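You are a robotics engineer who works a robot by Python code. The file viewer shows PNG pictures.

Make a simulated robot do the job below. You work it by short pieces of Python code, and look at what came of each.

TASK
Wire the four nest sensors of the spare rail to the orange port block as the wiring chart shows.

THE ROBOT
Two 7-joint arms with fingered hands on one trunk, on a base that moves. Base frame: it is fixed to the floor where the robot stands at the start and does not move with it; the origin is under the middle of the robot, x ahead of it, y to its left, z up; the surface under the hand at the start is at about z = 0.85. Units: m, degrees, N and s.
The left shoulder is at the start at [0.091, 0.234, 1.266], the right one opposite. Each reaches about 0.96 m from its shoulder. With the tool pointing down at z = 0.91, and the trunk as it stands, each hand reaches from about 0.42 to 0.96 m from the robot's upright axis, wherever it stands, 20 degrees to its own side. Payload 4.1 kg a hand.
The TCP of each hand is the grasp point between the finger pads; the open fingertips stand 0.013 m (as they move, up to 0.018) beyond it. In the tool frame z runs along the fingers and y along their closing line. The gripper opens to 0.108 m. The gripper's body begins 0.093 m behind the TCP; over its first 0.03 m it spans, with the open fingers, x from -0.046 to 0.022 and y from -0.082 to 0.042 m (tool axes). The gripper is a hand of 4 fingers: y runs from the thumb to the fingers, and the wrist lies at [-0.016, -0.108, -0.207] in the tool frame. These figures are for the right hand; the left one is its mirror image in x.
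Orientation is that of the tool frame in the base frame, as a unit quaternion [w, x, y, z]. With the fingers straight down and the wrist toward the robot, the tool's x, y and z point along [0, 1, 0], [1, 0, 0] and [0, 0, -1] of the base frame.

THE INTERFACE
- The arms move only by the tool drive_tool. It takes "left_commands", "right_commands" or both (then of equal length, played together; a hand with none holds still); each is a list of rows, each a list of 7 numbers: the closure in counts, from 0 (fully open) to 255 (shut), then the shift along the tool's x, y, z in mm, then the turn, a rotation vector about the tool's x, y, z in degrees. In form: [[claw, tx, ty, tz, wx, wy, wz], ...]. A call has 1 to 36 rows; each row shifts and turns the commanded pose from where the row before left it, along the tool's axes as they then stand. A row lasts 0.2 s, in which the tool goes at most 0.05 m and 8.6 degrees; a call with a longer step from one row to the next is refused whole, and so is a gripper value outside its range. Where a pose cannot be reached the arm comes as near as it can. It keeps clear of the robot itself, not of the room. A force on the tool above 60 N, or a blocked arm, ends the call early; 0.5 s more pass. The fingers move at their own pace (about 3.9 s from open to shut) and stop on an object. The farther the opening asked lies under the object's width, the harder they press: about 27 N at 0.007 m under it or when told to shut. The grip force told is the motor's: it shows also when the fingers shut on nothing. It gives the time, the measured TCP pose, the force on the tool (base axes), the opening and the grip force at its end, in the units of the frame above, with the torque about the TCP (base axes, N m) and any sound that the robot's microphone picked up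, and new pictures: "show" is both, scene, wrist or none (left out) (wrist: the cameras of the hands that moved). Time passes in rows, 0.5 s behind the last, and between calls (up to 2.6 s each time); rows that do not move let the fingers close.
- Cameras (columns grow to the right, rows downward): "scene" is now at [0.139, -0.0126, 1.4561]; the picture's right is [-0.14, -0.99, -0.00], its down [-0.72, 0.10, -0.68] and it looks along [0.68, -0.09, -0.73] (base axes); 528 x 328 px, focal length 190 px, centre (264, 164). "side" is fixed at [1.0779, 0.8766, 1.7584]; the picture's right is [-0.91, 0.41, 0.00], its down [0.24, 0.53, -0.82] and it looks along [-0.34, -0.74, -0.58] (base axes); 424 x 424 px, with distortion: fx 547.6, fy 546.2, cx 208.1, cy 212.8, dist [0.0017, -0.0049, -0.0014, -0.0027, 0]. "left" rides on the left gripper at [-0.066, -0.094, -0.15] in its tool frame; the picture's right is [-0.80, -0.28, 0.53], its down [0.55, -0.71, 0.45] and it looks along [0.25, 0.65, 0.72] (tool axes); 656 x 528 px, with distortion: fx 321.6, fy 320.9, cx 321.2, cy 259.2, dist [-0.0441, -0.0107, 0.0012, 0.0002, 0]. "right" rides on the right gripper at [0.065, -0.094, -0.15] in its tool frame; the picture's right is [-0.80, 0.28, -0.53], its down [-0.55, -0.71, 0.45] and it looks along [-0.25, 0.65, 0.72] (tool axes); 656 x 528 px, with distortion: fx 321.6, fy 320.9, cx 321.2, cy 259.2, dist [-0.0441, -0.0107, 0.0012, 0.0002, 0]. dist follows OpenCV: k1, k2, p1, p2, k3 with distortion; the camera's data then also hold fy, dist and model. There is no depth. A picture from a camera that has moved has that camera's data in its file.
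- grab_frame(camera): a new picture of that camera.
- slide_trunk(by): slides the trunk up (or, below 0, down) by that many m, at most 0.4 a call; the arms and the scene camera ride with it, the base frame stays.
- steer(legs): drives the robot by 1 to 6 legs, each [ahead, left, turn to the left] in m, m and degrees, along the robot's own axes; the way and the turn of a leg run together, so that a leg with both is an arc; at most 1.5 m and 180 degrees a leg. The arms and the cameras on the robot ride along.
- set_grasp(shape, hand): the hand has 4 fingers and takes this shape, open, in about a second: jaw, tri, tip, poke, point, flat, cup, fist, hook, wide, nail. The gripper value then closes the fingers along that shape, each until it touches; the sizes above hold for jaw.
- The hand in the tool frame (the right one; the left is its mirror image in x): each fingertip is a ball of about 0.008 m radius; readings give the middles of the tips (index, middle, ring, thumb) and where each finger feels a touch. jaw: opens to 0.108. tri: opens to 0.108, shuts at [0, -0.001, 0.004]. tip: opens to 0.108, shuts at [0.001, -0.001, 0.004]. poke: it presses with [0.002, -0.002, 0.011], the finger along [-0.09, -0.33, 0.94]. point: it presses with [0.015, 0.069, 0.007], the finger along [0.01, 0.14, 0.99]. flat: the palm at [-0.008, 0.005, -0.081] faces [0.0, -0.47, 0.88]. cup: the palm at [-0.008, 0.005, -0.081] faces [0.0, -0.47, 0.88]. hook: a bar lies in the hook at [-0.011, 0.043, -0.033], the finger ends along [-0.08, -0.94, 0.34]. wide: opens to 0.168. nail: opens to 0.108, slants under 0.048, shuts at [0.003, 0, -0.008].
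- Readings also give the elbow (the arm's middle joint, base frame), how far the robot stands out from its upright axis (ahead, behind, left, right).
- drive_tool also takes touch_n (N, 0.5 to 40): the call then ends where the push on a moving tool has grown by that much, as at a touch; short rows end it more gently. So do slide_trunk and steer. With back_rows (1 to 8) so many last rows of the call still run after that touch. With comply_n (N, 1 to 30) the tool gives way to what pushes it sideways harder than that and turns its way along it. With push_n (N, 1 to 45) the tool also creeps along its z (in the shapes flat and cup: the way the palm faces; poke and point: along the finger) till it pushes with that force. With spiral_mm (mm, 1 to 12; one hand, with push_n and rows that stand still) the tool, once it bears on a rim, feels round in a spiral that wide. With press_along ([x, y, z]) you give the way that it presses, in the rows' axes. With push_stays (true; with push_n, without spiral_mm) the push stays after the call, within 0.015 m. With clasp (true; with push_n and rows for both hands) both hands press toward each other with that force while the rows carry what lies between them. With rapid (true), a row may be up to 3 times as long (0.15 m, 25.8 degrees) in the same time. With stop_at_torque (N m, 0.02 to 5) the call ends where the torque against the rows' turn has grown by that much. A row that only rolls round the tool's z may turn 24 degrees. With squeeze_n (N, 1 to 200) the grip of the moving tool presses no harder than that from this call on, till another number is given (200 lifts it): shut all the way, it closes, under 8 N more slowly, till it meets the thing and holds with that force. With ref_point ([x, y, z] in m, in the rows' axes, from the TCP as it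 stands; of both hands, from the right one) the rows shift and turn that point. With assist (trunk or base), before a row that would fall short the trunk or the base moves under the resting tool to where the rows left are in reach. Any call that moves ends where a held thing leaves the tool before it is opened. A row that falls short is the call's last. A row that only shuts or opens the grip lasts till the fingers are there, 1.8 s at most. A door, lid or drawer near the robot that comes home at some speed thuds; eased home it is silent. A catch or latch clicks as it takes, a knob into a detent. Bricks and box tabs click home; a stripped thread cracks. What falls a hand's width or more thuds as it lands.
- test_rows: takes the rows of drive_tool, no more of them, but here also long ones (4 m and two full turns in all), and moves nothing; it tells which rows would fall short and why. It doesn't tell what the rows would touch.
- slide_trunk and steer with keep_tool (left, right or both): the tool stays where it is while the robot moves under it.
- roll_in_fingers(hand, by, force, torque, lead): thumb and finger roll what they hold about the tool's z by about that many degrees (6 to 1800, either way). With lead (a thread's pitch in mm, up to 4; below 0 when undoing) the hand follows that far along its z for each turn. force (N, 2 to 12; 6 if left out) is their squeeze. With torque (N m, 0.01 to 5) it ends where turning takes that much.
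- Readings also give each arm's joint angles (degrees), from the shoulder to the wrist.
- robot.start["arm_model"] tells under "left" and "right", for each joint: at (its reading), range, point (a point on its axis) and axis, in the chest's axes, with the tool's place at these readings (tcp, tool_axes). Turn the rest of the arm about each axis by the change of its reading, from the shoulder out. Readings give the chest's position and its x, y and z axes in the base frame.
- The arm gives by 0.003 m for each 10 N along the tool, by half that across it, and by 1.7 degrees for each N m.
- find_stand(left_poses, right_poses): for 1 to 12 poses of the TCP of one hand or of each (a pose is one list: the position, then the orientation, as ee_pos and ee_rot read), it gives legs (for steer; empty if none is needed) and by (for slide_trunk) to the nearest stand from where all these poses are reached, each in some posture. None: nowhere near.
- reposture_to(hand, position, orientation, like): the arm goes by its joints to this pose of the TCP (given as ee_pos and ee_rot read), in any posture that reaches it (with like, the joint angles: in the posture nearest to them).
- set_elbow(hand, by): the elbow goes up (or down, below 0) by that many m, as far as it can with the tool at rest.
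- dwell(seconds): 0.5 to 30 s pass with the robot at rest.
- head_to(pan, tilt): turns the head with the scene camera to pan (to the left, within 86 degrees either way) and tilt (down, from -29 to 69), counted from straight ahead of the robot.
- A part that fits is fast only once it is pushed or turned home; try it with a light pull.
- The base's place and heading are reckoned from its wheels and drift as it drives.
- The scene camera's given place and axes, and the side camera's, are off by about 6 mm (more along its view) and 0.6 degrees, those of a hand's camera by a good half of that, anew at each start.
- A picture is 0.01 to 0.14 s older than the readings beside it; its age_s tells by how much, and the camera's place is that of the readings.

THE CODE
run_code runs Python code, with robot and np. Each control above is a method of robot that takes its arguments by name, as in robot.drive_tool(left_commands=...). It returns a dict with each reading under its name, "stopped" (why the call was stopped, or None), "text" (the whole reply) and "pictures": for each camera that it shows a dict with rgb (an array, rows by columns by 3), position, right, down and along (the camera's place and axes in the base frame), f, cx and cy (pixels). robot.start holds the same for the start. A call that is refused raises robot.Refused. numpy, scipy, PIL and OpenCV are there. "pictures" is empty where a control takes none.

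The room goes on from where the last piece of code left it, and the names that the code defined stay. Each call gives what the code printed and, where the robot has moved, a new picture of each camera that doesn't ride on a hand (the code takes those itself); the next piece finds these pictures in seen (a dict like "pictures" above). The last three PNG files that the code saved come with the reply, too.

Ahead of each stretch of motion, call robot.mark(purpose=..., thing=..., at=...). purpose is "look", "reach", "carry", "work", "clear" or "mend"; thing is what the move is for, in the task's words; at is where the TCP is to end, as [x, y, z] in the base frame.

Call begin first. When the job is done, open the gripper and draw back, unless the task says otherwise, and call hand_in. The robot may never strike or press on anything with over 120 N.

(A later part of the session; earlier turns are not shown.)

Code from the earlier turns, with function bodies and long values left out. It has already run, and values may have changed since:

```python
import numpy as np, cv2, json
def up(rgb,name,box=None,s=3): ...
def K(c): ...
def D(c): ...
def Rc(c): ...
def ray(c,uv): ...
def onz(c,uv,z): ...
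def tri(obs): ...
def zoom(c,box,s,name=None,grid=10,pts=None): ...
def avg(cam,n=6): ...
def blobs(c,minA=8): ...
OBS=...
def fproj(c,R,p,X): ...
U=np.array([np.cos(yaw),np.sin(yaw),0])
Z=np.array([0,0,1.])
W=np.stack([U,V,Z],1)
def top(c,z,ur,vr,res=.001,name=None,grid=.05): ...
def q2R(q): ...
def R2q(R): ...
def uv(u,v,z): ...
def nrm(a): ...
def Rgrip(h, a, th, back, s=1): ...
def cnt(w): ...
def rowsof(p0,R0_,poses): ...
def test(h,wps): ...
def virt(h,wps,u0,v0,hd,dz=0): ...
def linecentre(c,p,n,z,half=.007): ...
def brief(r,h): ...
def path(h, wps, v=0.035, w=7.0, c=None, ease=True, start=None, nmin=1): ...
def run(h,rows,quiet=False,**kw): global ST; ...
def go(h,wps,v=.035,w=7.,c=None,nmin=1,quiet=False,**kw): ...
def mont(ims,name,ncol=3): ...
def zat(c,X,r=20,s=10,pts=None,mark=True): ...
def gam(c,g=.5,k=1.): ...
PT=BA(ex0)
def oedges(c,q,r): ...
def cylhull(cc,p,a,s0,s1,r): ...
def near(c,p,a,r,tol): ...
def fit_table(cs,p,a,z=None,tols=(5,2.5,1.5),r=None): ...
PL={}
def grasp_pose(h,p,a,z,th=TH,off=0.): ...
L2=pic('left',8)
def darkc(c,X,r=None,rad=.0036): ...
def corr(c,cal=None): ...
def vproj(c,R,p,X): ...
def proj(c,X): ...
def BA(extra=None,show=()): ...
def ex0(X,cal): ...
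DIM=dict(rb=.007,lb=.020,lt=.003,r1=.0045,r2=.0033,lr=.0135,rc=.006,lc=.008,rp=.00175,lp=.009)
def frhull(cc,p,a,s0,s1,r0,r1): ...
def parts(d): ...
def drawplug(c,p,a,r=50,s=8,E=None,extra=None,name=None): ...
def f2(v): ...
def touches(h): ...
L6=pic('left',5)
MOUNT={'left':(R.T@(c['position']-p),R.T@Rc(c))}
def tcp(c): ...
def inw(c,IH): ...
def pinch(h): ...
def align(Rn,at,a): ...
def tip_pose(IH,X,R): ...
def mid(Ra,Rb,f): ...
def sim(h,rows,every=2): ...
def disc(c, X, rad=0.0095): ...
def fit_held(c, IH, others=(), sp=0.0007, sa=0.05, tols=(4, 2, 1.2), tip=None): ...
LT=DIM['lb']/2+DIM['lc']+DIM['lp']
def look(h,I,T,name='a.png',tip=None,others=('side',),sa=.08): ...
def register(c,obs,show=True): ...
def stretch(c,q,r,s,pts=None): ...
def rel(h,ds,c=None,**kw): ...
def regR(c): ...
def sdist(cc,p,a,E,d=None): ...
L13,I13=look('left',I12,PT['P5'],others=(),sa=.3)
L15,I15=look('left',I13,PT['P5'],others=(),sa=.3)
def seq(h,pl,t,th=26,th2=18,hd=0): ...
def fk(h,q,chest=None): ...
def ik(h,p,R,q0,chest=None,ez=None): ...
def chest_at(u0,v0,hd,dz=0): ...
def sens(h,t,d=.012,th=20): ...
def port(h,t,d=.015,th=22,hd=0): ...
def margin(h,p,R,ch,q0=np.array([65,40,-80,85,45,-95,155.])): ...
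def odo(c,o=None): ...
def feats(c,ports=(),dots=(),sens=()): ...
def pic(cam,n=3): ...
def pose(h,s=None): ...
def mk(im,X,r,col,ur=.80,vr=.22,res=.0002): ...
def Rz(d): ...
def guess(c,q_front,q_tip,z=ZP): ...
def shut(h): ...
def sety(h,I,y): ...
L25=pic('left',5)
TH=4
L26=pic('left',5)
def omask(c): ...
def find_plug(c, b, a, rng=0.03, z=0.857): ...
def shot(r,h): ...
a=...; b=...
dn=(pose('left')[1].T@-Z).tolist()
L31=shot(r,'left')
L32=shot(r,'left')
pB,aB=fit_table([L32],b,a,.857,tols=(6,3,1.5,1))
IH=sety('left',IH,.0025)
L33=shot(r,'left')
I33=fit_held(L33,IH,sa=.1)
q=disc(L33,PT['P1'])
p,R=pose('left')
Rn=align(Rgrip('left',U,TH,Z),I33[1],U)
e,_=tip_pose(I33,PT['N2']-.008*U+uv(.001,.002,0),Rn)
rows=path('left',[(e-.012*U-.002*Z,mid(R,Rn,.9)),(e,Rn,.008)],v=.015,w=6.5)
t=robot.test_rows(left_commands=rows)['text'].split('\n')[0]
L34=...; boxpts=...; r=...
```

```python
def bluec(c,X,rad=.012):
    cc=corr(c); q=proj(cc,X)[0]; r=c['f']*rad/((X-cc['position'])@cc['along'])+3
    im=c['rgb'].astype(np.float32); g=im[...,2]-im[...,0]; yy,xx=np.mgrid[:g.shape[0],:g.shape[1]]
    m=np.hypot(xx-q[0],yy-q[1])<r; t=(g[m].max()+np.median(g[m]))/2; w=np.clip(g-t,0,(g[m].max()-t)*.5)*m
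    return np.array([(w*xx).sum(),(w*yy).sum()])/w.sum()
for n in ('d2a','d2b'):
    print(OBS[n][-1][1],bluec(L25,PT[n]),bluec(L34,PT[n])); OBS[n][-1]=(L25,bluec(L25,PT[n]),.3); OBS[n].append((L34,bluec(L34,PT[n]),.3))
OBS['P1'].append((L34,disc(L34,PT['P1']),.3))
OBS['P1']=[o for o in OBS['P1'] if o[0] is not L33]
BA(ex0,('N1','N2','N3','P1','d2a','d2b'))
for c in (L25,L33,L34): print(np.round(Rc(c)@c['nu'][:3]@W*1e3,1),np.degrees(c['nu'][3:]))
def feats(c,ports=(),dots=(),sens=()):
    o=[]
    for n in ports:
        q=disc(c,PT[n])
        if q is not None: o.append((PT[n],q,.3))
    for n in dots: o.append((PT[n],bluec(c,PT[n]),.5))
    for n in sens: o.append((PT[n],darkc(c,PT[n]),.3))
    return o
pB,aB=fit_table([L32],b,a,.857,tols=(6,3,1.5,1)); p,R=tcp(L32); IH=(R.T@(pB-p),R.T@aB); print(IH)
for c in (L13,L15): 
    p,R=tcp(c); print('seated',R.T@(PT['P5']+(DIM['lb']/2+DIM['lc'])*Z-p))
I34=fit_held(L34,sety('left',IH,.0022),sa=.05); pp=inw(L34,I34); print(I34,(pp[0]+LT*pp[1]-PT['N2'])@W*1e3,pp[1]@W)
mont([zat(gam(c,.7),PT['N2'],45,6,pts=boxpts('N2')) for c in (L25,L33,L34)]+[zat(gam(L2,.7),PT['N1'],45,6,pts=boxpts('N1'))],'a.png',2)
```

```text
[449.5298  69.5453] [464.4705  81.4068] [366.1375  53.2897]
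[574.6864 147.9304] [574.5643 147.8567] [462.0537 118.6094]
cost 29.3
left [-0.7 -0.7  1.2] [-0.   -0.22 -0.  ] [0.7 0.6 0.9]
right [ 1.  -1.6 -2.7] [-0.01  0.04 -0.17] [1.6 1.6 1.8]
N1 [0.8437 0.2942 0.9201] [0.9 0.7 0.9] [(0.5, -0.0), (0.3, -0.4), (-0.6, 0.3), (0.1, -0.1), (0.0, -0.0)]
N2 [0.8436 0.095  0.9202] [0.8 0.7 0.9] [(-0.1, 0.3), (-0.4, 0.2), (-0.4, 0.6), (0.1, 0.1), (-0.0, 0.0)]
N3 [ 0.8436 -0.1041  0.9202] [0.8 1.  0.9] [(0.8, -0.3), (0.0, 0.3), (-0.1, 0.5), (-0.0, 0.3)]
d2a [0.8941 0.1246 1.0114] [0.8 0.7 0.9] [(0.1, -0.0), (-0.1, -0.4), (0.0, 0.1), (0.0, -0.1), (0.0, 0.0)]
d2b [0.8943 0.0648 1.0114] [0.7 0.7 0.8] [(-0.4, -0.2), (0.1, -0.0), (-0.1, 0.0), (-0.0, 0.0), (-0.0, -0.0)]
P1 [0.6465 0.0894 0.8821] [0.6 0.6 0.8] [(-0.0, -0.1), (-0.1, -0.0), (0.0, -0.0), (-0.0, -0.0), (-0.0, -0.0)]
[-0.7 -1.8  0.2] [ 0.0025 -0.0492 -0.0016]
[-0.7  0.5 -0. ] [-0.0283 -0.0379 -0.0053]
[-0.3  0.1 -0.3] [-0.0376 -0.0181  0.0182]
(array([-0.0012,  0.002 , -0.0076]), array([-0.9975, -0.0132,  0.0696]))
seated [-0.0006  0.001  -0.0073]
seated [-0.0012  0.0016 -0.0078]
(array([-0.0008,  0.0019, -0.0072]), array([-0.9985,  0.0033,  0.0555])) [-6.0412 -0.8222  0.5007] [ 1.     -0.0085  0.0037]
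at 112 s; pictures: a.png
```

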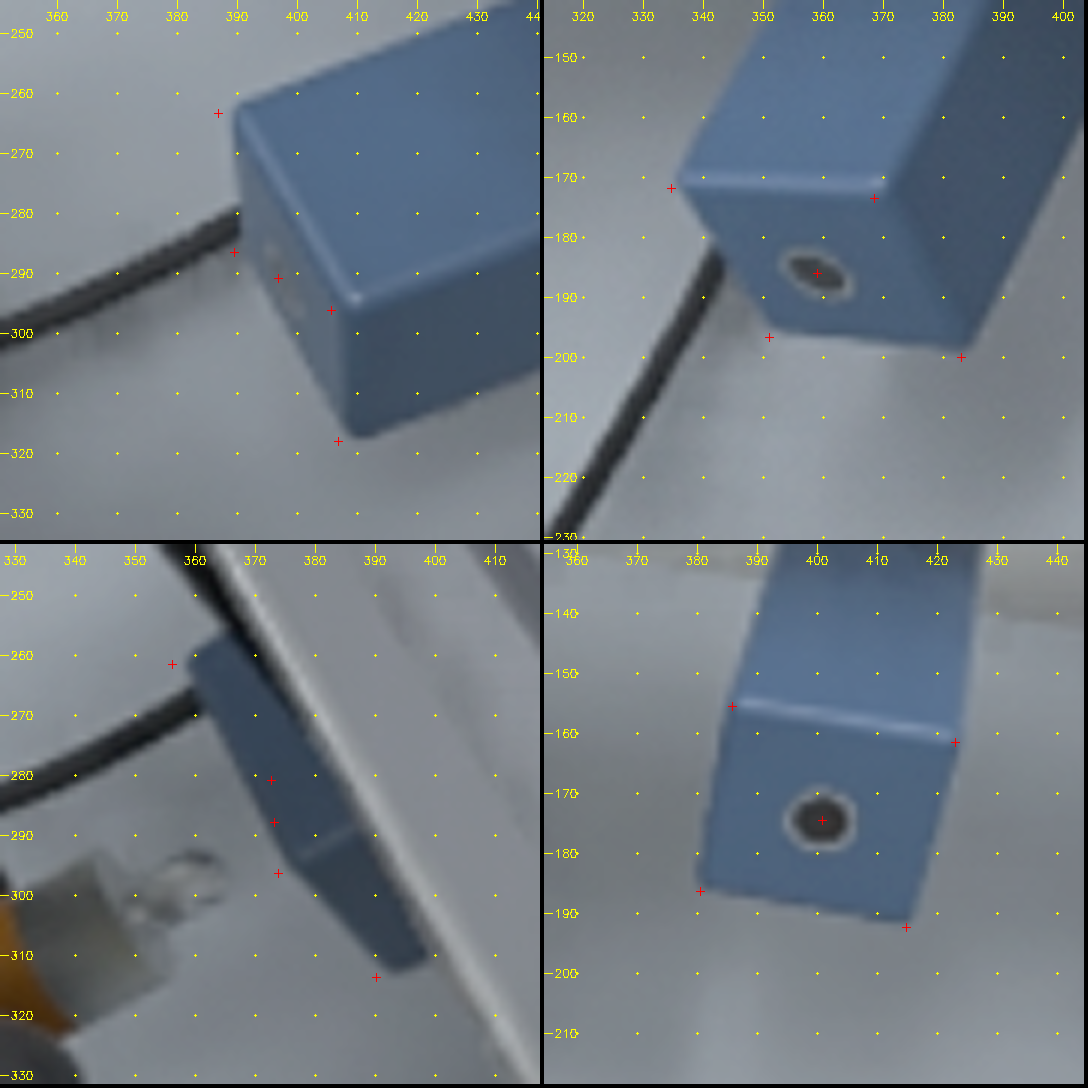

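```python
robot.mark(purpose='work',thing='plug into nest 2',at=(pose('left')[0]+uv(.015,.001,-.001)).tolist())
r=rel('left',[(1.5,.6,-.5),(1.8,.5,-.4)]+[(1.2,0,0)]*8,touch_n=4,show='wrist',squeeze_n=18)
def chk(h,r,I,T,ports=(),dots=(),sens=(),name='a.png',sa=.05):
    c=shot(r,h); c['nus']=1.5; f=feats(c,ports,dots,sens)
    if f: register(c,f)
    I2=fit_held(c,I,sa=sa); pp=inw(c,I2); off=(pp[0]+LT*pp[1]-PT[T])@W*1e3; print(I2,'tip',np.round(off,1),'axis',pp[1]@W)
    mont([drawplug(gam(c,.7),*pp,50,7,extra=[PT[T]]),zat(gam(c,.7),pp[0]+.008*pp[1],50,7,mark=False)],name,2); return c,I2,off
L35,I35,off=chk('left',r,I34,'N2',('P1',),('d2a','d2b'))
```

```text
t 114.8 stop stopped in row 10 (left hand): the force on the tool changed by as much as was asked; the commanded pose now lies on the row's line, as far along as the tool got uvz [0.8186 0.0957 0.9116] F [-2.3604  0.28   -0.2   ] w 0.0099 g 18.3 
  tips [[-0.0021, 0.012, -0.0077], [0.0087, -0.0019, -0.0631], [0.0269, -0.0051, -0.0715], [-0.0028, -0.0111, -0.0093]] q [41.3, 16.7, -41.6, 62.5, 7.5, -104.5, 125.0]
   left_touch : [[-0.0021, 0.0075, -0.0078], None, None, [-0.0026, -0.0065, -0.0077]]
   left joints allow a turn about the tool's z of : [130.0, -40.0]
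   stopped in row 10 (left hand) : the force on the tool changed by as much as was asked; the commanded pose now lies on the row's line, as far along as the tool got
reg left [-0.9 -1.9  1. ] [-0.02 -0.07 -0.09] [[0.0, 0.0], [-0.3, -0.1], [0.2, 0.1]]
(array([ 0.0006,  0.0008, -0.0071]), array([-0.999 ,  0.0213,  0.0386])) tip [ 2.6  1.8 -1.8] axis [0.9997 0.0169 0.019 ]
at 115 s; pictures: scene, side, a.png
```

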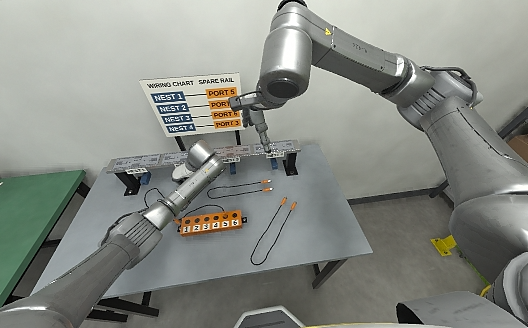

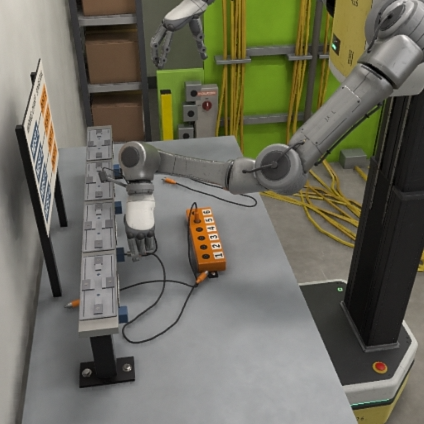

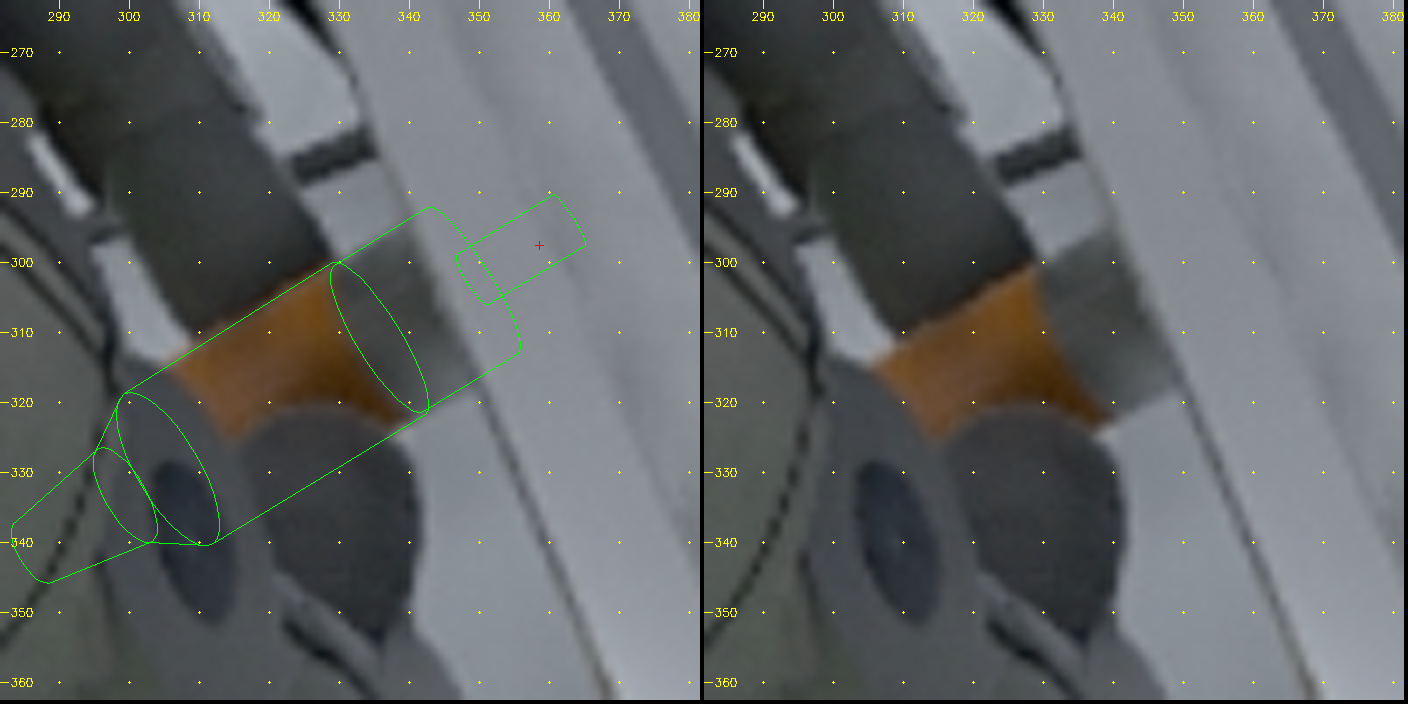

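```python
def tcp(c):
    t,Q=MOUNT[c['cam']]; n=c.get('nu',np.zeros(6)); R0_=Rc(c); R=R0_@cv2.Rodrigues(n[3:])[0]@Q.T; return c['position']+R0_@n[:3]-R@t,R
I35=fit_held(L35,I34,sa=.05); pp=inw(L35,I35); print(I35,(pp[0]+LT*pp[1]-PT['N2'])@W*1e3)
r=rel('left',[(1.1,0,0)]*10,touch_n=12,show='wrist')
L36,I36,off=chk('left',r,I35,'N2',('P1',),('d2a','d2b'))
```

```text
(array([-0.0009,  0.0019, -0.0072]), array([-0.999 ,  0.02  ,  0.0396])) [ 3.016   0.94   -0.6146]
t 117.2 stop stopped in row 9 (left hand): the force on the tool changed by as much as was asked; the commanded pose now lies on the row's line, as far along as the tool got uvz [0.8219 0.0959 0.9115] F [-2.6554 -0.5281 -0.4   ] w 0.0099 g 18.1 
  tips [[-0.0021, 0.012, -0.0077], [0.0087, -0.0019, -0.0631], [0.0269, -0.0051, -0.0715], [-0.0015, -0.0119, -0.0083]] q [41.9, 16.4, -41.6, 61.1, 7.6, -103.7, 124.8]
   left_touch : [[-0.0019, 0.0079, -0.0078], None, None, [-0.0025, -0.0059, -0.0082]]
   left joints allow a turn about the tool's z of : [130.0, -40.0]
   stopped in row 9 (left hand) : the force on the tool changed by as much as was asked; the commanded pose now lies on the row's line, as far along as the tool got
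reg left [-0.6 -0.8  0. ] [ 0.   -0.02 -0.07] [[0.0, -0.0], [-0.2, -0.0], [0.1, 0.0]]
(array([-0.0065,  0.0031, -0.0054]), array([-0.999 ,  0.0306,  0.0325])) tip [13.3  2.2 -1.9] axis [0.9993 0.0269 0.0273]
at 117 s; pictures: scene, side, a.png
```

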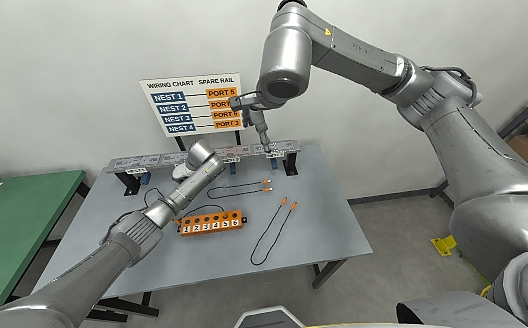

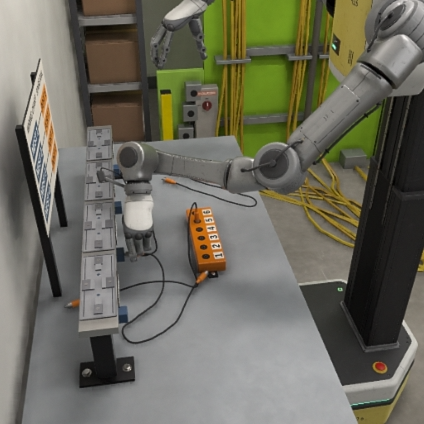

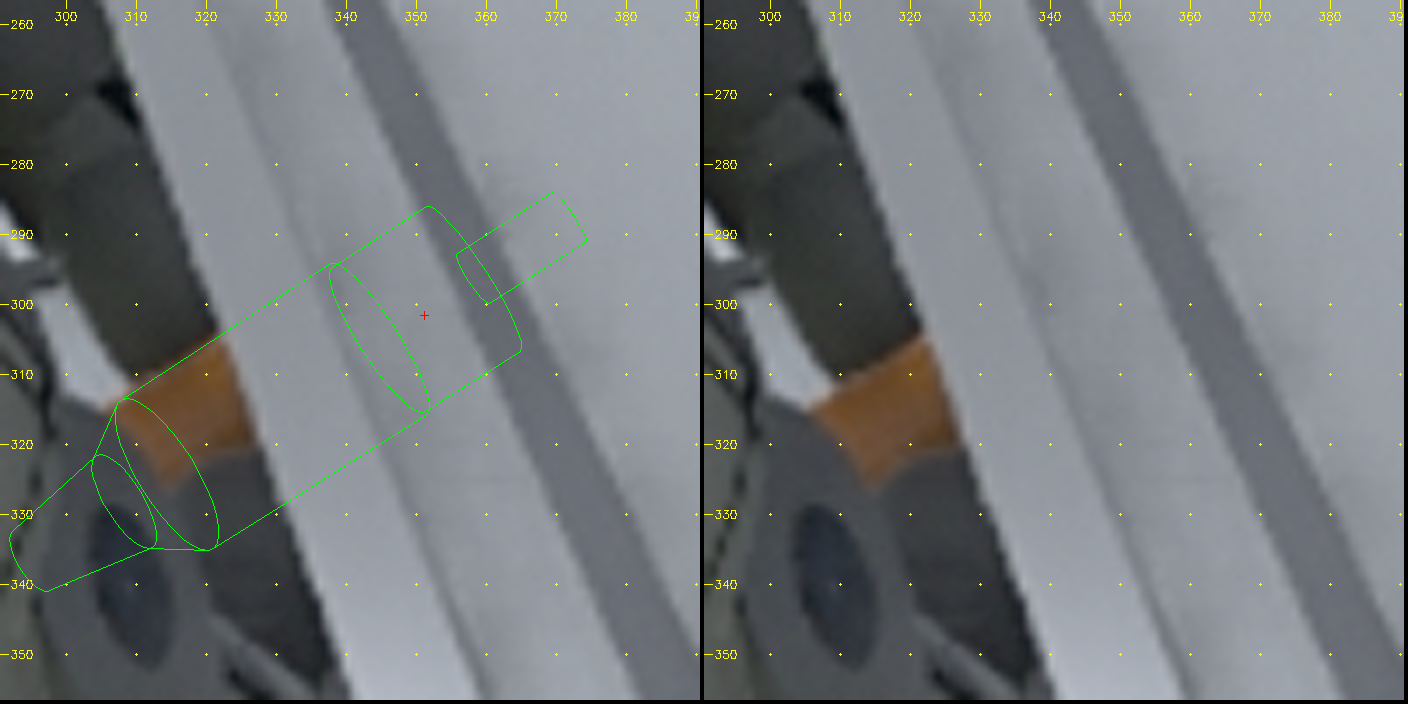

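```python
r=rel('left',[(2,0,0),(1.5,0,0)]+[(1,0,0)]*5,touch_n=20,show='wrist',squeeze_n=22)
def depth(h,r,I,T,**kw):
    c=shot(r,h); c['nus']=1.5; register(c,feats(c,**kw)); pp=inw(c,I); print('tip (no slip)',np.round((pp[0]+LT*pp[1]-PT[T])@W*1e3,1)); return c
L37=depth('left',r,I35,'N2',ports=('P1',),dots=('d2a','d2b')); print(r['left_wrist_torque'])
zoom(gam(L37,.7),(240,240,400,400),5,'a.png',grid=20);
```

```text
t 119.1 stop None uvz [0.826  0.0948 0.9124] F [-14.0525  -1.7137   2.5   ] w 0.0088 g 22.4 
  tips [[-0.0024, 0.0112, -0.0081], [0.0087, -0.0019, -0.0631], [0.0269, -0.0051, -0.0715], [-0.0015, -0.0119, -0.0083]] q [42.9, 15.9, -41.7, 58.8, 8.0, -102.7, 124.5]
   left_touch : [[-0.0034, 0.0068, -0.0077], None, None, [-0.0014, -0.007, -0.0084]]
   left joints allow a turn about the tool's z of : [130.0, -30.0]
   heard : snap
reg left [-0.6 -0.2 -0.3] [ 0.01 -0.01 -0.03] [[0.0, -0.0], [-0.1, 0.0], [0.1, 0.0]]
tip (no slip) [11.3  1.  -0.3]
[-0.06, -0.12, -0.03]
at 119 s; pictures: scene, side, a.png
```

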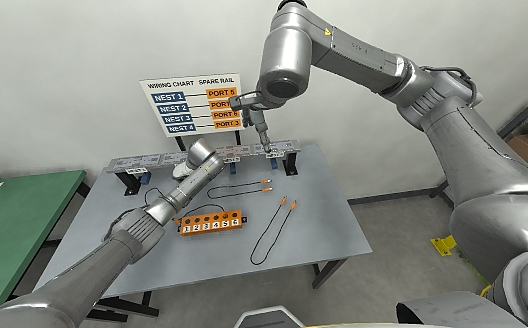

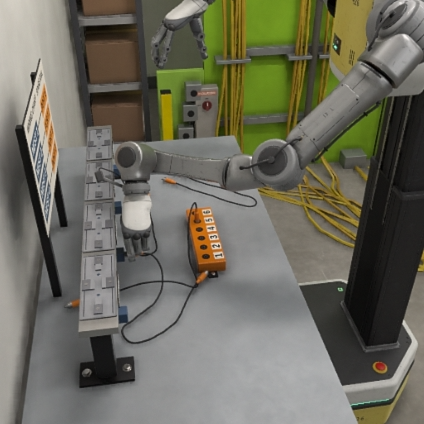

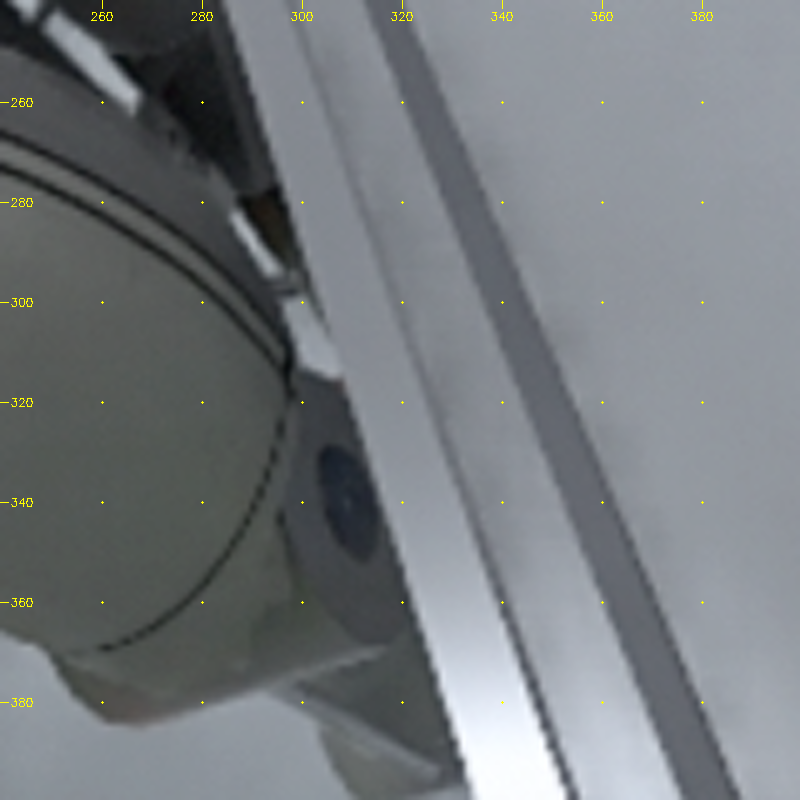

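```python
r=rel('left',[(-2.5,0,0),(-2.5,0,0),(-1.8,0,0),(0,0,0),(0,0,0)],show='wrist')
L38=depth('left',r,I35,'N2',ports=('P1',),dots=('d2a','d2b'))
D38=pic('side',3);R38=pic('right',3)
mont([top(c,.856,(.58,.9),(-.1,.38),.0007) for c in (L38,D38,R38)]+[zoom(gam(L38,.7),(110,300,290,480),3,grid=20)],'a.png',2)
```

```text
t 121.3 stop None uvz [0.8253 0.0962 0.9118] F [ 2.4242 -0.8849  1.3   ] w 0.0099 g 21.9 
  tips [[-0.0024, 0.0112, -0.0081], [0.0087, -0.0019, -0.0631], [0.0269, -0.0051, -0.0715], [-0.0019, -0.0111, -0.0098]] q [42.2, 16.2, -41.4, 60.6, 7.5, -103.5, 124.5]
   left_mean force : [0.34, -0.35, 0.77]
   left_touch : [[-0.0025, 0.0072, -0.0084], None, None, [-0.0024, -0.0067, -0.008]]
   right_mean force : [-0.01, -0.09, -0.01]
   left joints allow a turn about the tool's z of : [130.0, -40.0]
reg left [-0.1 -0.9  0.2] [-0.02  0.01 -0.07] [[0.0, 0.0], [-0.1, -0.1], [0.0, 0.0]]
tip (no slip) [10.1  1.1 -0.3]
at 121 s; pictures: scene, side, a.png
```

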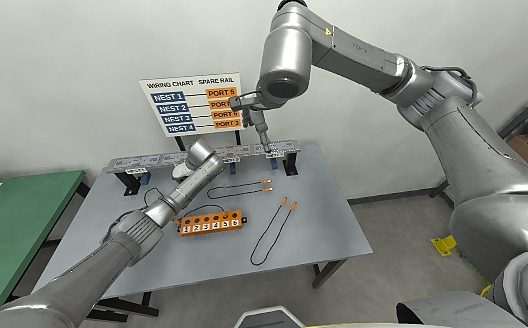

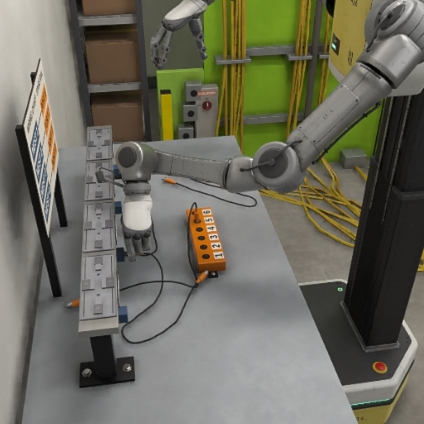

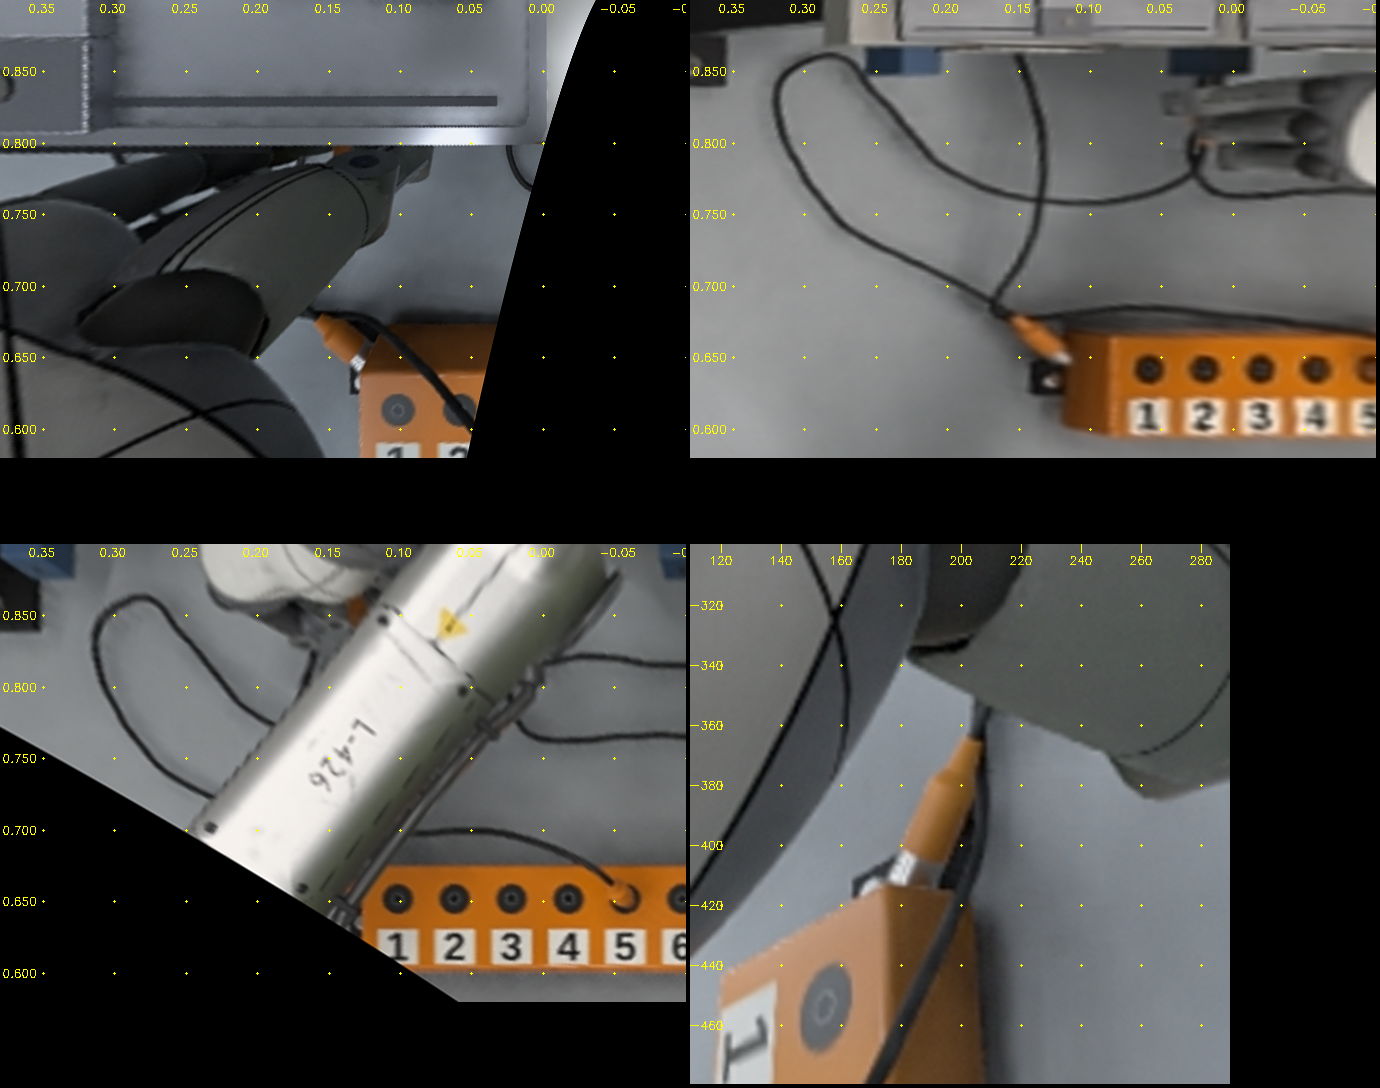

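```python
r=rel('left',[(-1.3,0,0),(0,0,0),(0,0,0)])
F=np.array(r['left_mean force'])@W; print(F)
PL['B2']=fit_table([L38,D38],uv(.664,.135,.8575),uv(-.6,-.8,0),.8575,tols=(4,2,1.2)); b,a=PL['B2']; print(b@W,a@W)
def cable3d(c1,pts1,c2,pts2,dens=60):
    from scipy.interpolate import interp1d
    p2=interp1d(np.arange(len(pts2)),np.array(pts2,float),axis=0)(np.linspace(0,len(pts2)-1,dens)); o=[]
    for q in pts1:
        rs=[tri([(corr(c1),q),(corr(c2),k)]) for k in p2]; X,e=min(rs,key=lambda t:np.abs(t[1]).sum()); o.append(X@W)
    return np.array(o)
if F[0]>2:
    robot.mark(purpose='clear',thing='plug in nest 2',at=(pose('left')[0]+uv(-.03,0,.03)).tolist())
    r=rel('left',[(1.3,0,0),(0,0,0),(0,0,0)],c=cnt(.027),quiet=True); print(r['left_width'])
    TH=18; y=np.cross(Z,a)
    g,Rg=grasp_pose('left',b-.010*y,a,.869,th=TH)
    p,R=pose('left')
    robot.mark(purpose='reach',thing='other plug of the second cable',at=g.tolist())
    rows=path('left',[(p+uv(-.008,0,.026),R,.012),(uv(.76,.11,.95),mid(R,Rg,.35)),(g+.035*Z,Rg)],w=7.5,c=cnt(.026))
    t=robot.test_rows(left_commands=rows)['text'].split('\n')[0]; sim('left',rows,4)
    if t.startswith('every'):
        r=run('left',rows); L39=pic('left',3); L39['nus']=1.5; register(L39,feats(L39,('P1','P2','P3','P4')))
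        drawplug(gam(L39,.8),b,a,110,5,name='a.png')
```

```text
t 122.4 stop None uvz [0.8252 0.0966 0.9121] F [ 4.4155 -0.9559  0.8   ] w 0.0095 g 22.2 
  tips [[-0.0024, 0.0112, -0.0081], [0.0087, -0.0019, -0.0631], [0.0269, -0.0051, -0.0715], [-0.0025, -0.0115, -0.0098]] q [42.1, 16.3, -41.3, 60.8, 7.5, -103.6, 124.4]
   left_mean force : [3.43, -2.48, 0.36]
   left_touch : [[-0.004, 0.0072, -0.0071], None, None, [-0.0024, -0.0073, -0.0083]]
   right_mean force : [-0.13, 0.23, -0.09]
   left joints allow a turn about the tool's z of : [130.0, -40.0]
[ 3.9676 -1.4743  0.36  ]
[0.6632 0.1374 0.8577] [-0.6469 -0.7626  0.    ]
0.0277
0 tcp [0.822 0.096 0.916] cam [0.879 0.003 1.07 ] wrist [ 0.794 -0.012  1.121]
4 tcp [0.796 0.101 0.941] cam [0.824 0.002 1.099] wrist [0.737 0.012 1.149]
8 tcp [0.76  0.11  0.949] cam [0.734 0.022 1.113] wrist [0.663 0.077 1.159]
12 tcp [0.723 0.122 0.931] cam [0.656 0.069 1.099] wrist [0.62  0.155 1.138]
16 tcp [0.687 0.133 0.912] cam [0.6   0.133 1.08 ] wrist [0.61  0.227 1.112]
20 tcp [0.655 0.143 0.896] cam [0.574 0.19  1.06 ] wrist [0.624 0.273 1.088]
every row is in reach
t 128.9 stop None uvz [0.6549 0.1442 0.8957] F [-0.0534  0.1927  0.    ] w 0.0266 g 0.0 
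  tips [[-0.0021, 0.0206, -0.0077], [0.0098, -0.0039, -0.0512], [0.027, -0.0069, -0.0603], [-0.0003, -0.0205, -0.009]] q [34.5, 68.1, -67.3, 100.8, 94.8, -25.8, -13.2]
   left joints allow a turn about the tool's z of : [160.0, 0.0]
reg left [-0.4 -0.5  0.7] [ 0.07  0.03 -0.04] [[0.0, 0.0], [0.0, -0.0], [-0.0, -0.0], [0.0, -0.0]]
at 129 s; pictures: scene, side, a.png
```

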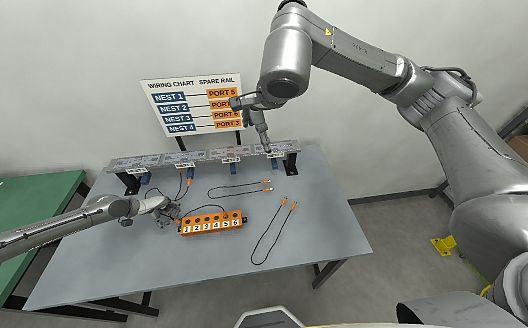

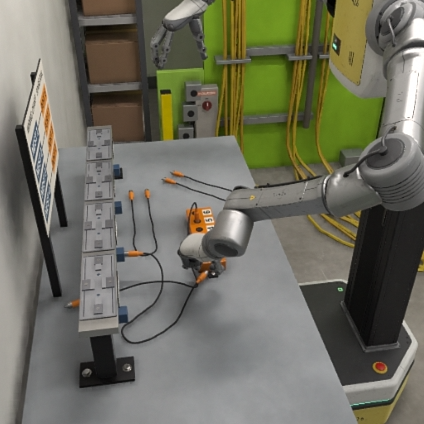

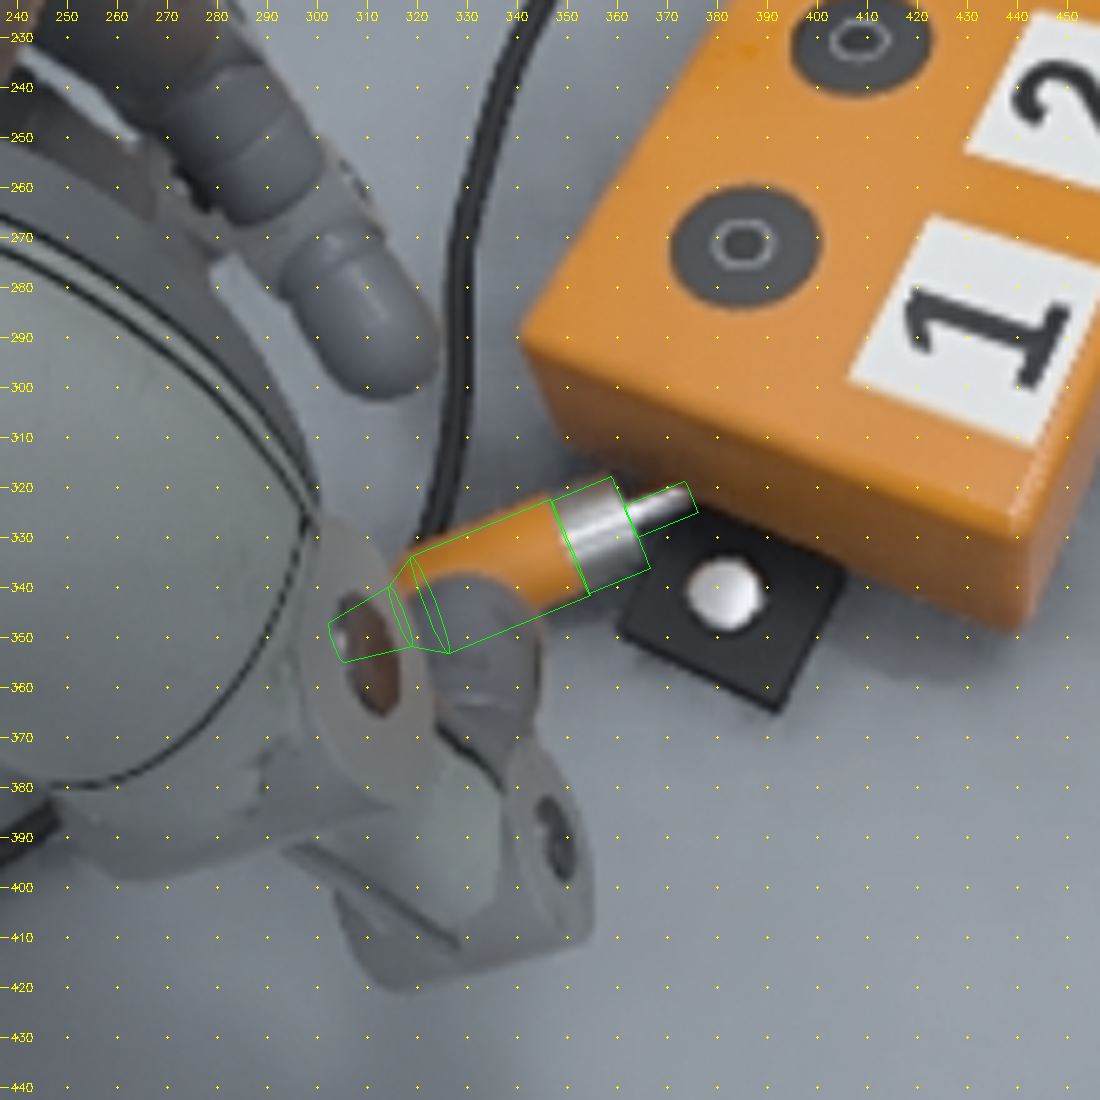

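```python
Acab=cable3d(L39,[(323.5,329),(326.5,315),(328.5,300),(329,280),(331.5,260),(337,240)],L38,[(207,366),(207.5,380),(206.5,393),(203,407),(198,420),(190,438),(180,458),(170,478)])
print(Acab); print([x@W for x in pinch('left')]); p,R=tcp(L39); print((p+R@np.array([-.0015,.0225,-.0072]))@W)
for q in ((341,290),(443,331)): print(onz(corr(L39),q,.881)@W)
```

```text
[[0.677  0.1349 0.8538]
 [0.6789 0.1258 0.858 ]
 [0.6813 0.1167 0.8634]
 [0.6851 0.1053 0.8719]
 [0.6875 0.0934 0.8805]
 [0.6882 0.0812 0.8888]]
[array([0.6707, 0.1331, 0.904 ]), array([0.6408, 0.1613, 0.9046])]
[0.672  0.1314 0.9041]
[0.6678 0.1132 0.881 ]
[0.5991 0.1134 0.881 ]
at 129 s; pictures: none, as the robot has not moved
```

```python
p,R=pose('left'); e,Rp=port('left','P2',.06,18,20)
print(test('left',[(p+uv(0,0,-.035),R),(p+uv(-.024,.026,-.044),Rz(-8)@R),(p+uv(-.024,.026,0),Rz(-8)@R),(e,Rp),port('left','P2',.015,18,20)])['text'].split('\n')[0])
r=rel('left',[(0,0,-5)]*5+[(0,0,-4),(0,0,-3),(0,0,-2),(0,0,-1.3)],touch_n=2); print([x@W for x in pinch('left')])
p,R=pose('left')
robot.mark(purpose='mend',thing='other plug of the second cable, off the block',at=(p+uv(-.024,.024,-.005)).tolist())
r=go('left',[(p+uv(-.009,.008,-.003),Rz(-2)@R,.004),(p+uv(-.024,.024,-.005),Rz(-6)@R,.007)],touch_n=5,show='wrist'); print([x@W for x in pinch('left')])
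L40=shot(r,'left'); zoom(gam(L40,.8),(180,180,480,480),4,'a.png',grid=20);
```

```text
every row is in reach
t 131.2 stop None uvz [0.6533 0.143  0.8601] F [-0.476   0.5945  0.    ] w 0.0266 g 0.2 
  tips [[-0.0021, 0.0206, -0.0077], [0.0098, -0.0039, -0.0512], [0.027, -0.0069, -0.0603], [-0.0003, -0.0205, -0.009]] q [33.4, 64.5, -68.1, 95.7, 97.1, -24.8, -18.2]
   left joints allow a turn about the tool's z of : [150.0, 0.0]
[array([0.6705, 0.1324, 0.8685]), array([0.6405, 0.1606, 0.8691])]
t 132.8 stop stopped in row 5 (left hand): the force on the tool changed by as much as was asked; the commanded pose now lies on the row's line, as far along as the tool got uvz [0.6493 0.1486 0.8604] F [ 3.763 -0.099  1.6  ] w 0.0268 g 0.2 
  tips [[-0.0007, 0.0216, -0.0069], [0.0098, -0.0039, -0.0512], [0.027, -0.0069, -0.0603], [-0.0003, -0.0205, -0.009]] q [32.1, 64.5, -65.7, 94.7, 101.2, -27.0, -24.3]
   left_touch : [[-0.0051, 0.019, 0.0006], None, None, None]
   left joints allow a turn about the tool's z of : [150.0, 0.0]
   stopped in row 5 (left hand) : the force on the tool changed by as much as was asked; the commanded pose now lies on the row's line, as far along as the tool got
[array([0.6663, 0.138 , 0.8663]), array([0.6357, 0.1671, 0.8677])]
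at 133 s; pictures: scene, side, a.png
```

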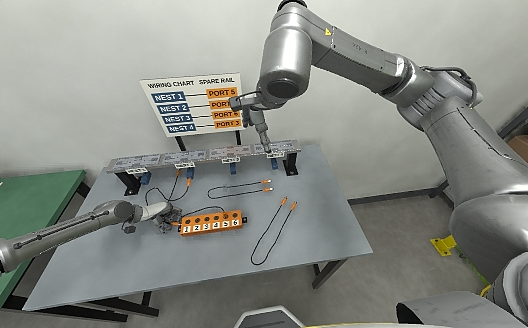

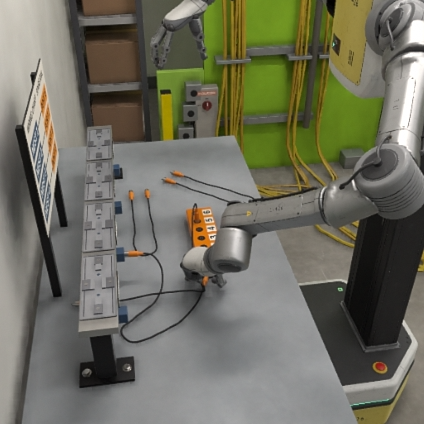

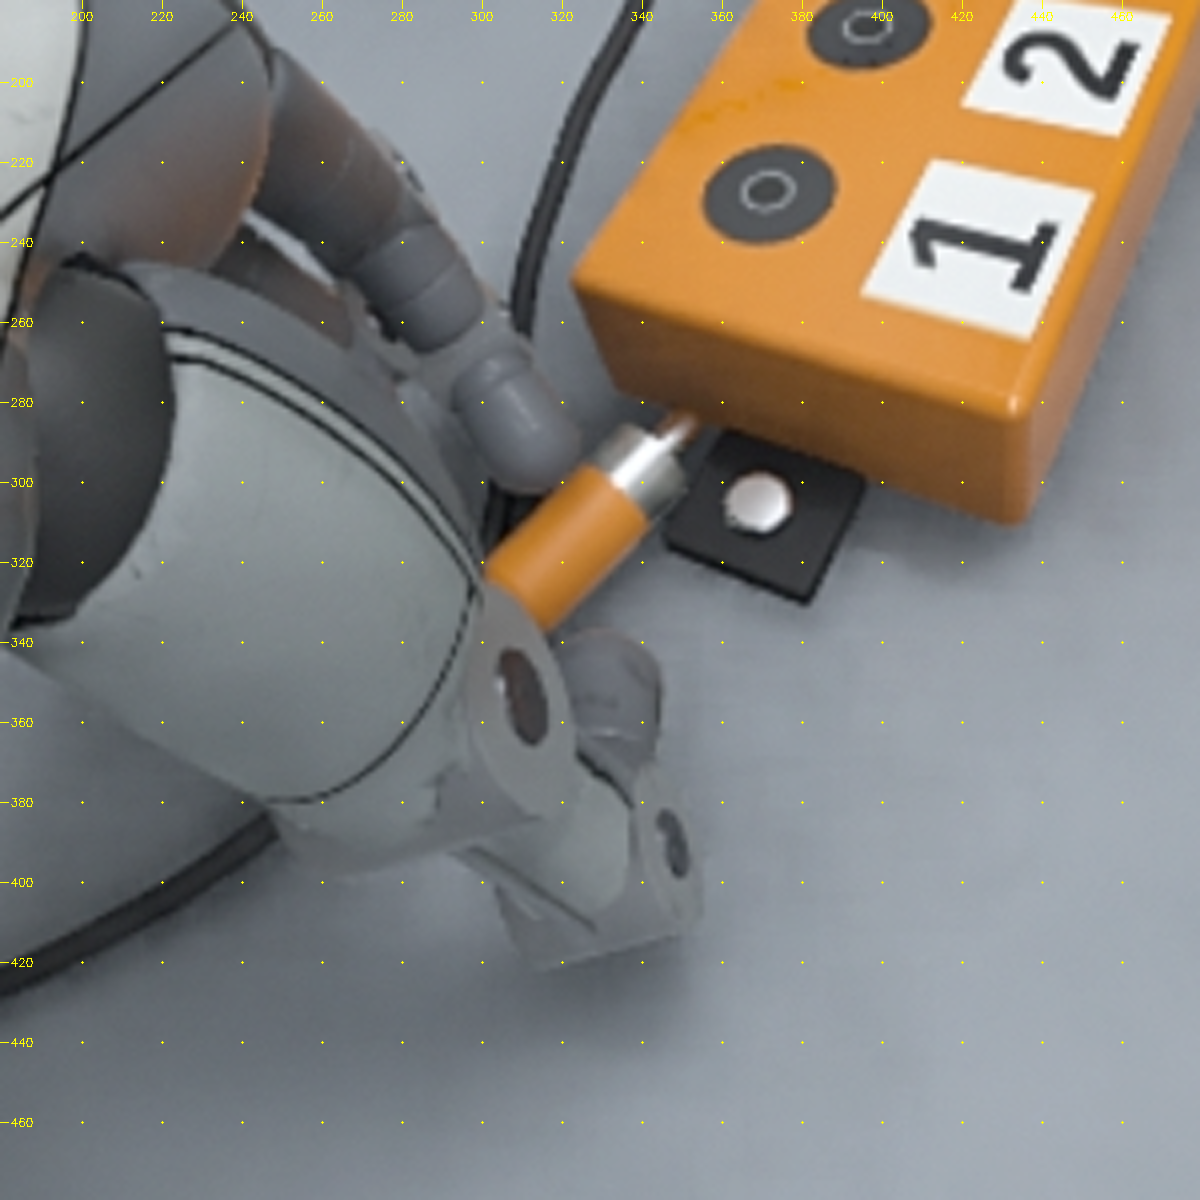

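```python
r=rel('left',[(1.2,1.5,-.3),(1.0,3,-.2),(1.0,3,0),(.7,3,0),(.5,3,0),(0,3,0)],show='wrist',touch_n=6); print([x@W for x in pinch('left')])
L41=shot(r,'left'); zoom(gam(L41,.8),(180,180,480,480),4,'a.png',grid=20);
```

```text
t 134.7 stop None uvz [0.6533 0.1656 0.8581] F [0.1927 0.0534 0.2   ] w 0.0258 g 0.1 
  tips [[-0.0013, 0.0193, -0.008], [0.0098, -0.0039, -0.0512], [0.027, -0.0069, -0.0603], [-0.0003, -0.0205, -0.009]] q [31.4, 64.3, -63.4, 91.9, 104.6, -29.8, -29.2]
   left joints allow a turn about the tool's z of : [150.0, 0.0]
[array([0.6672, 0.1543, 0.866 ]), array([0.6387, 0.1821, 0.8665])]
at 135 s; pictures: scene, side, a.png
```

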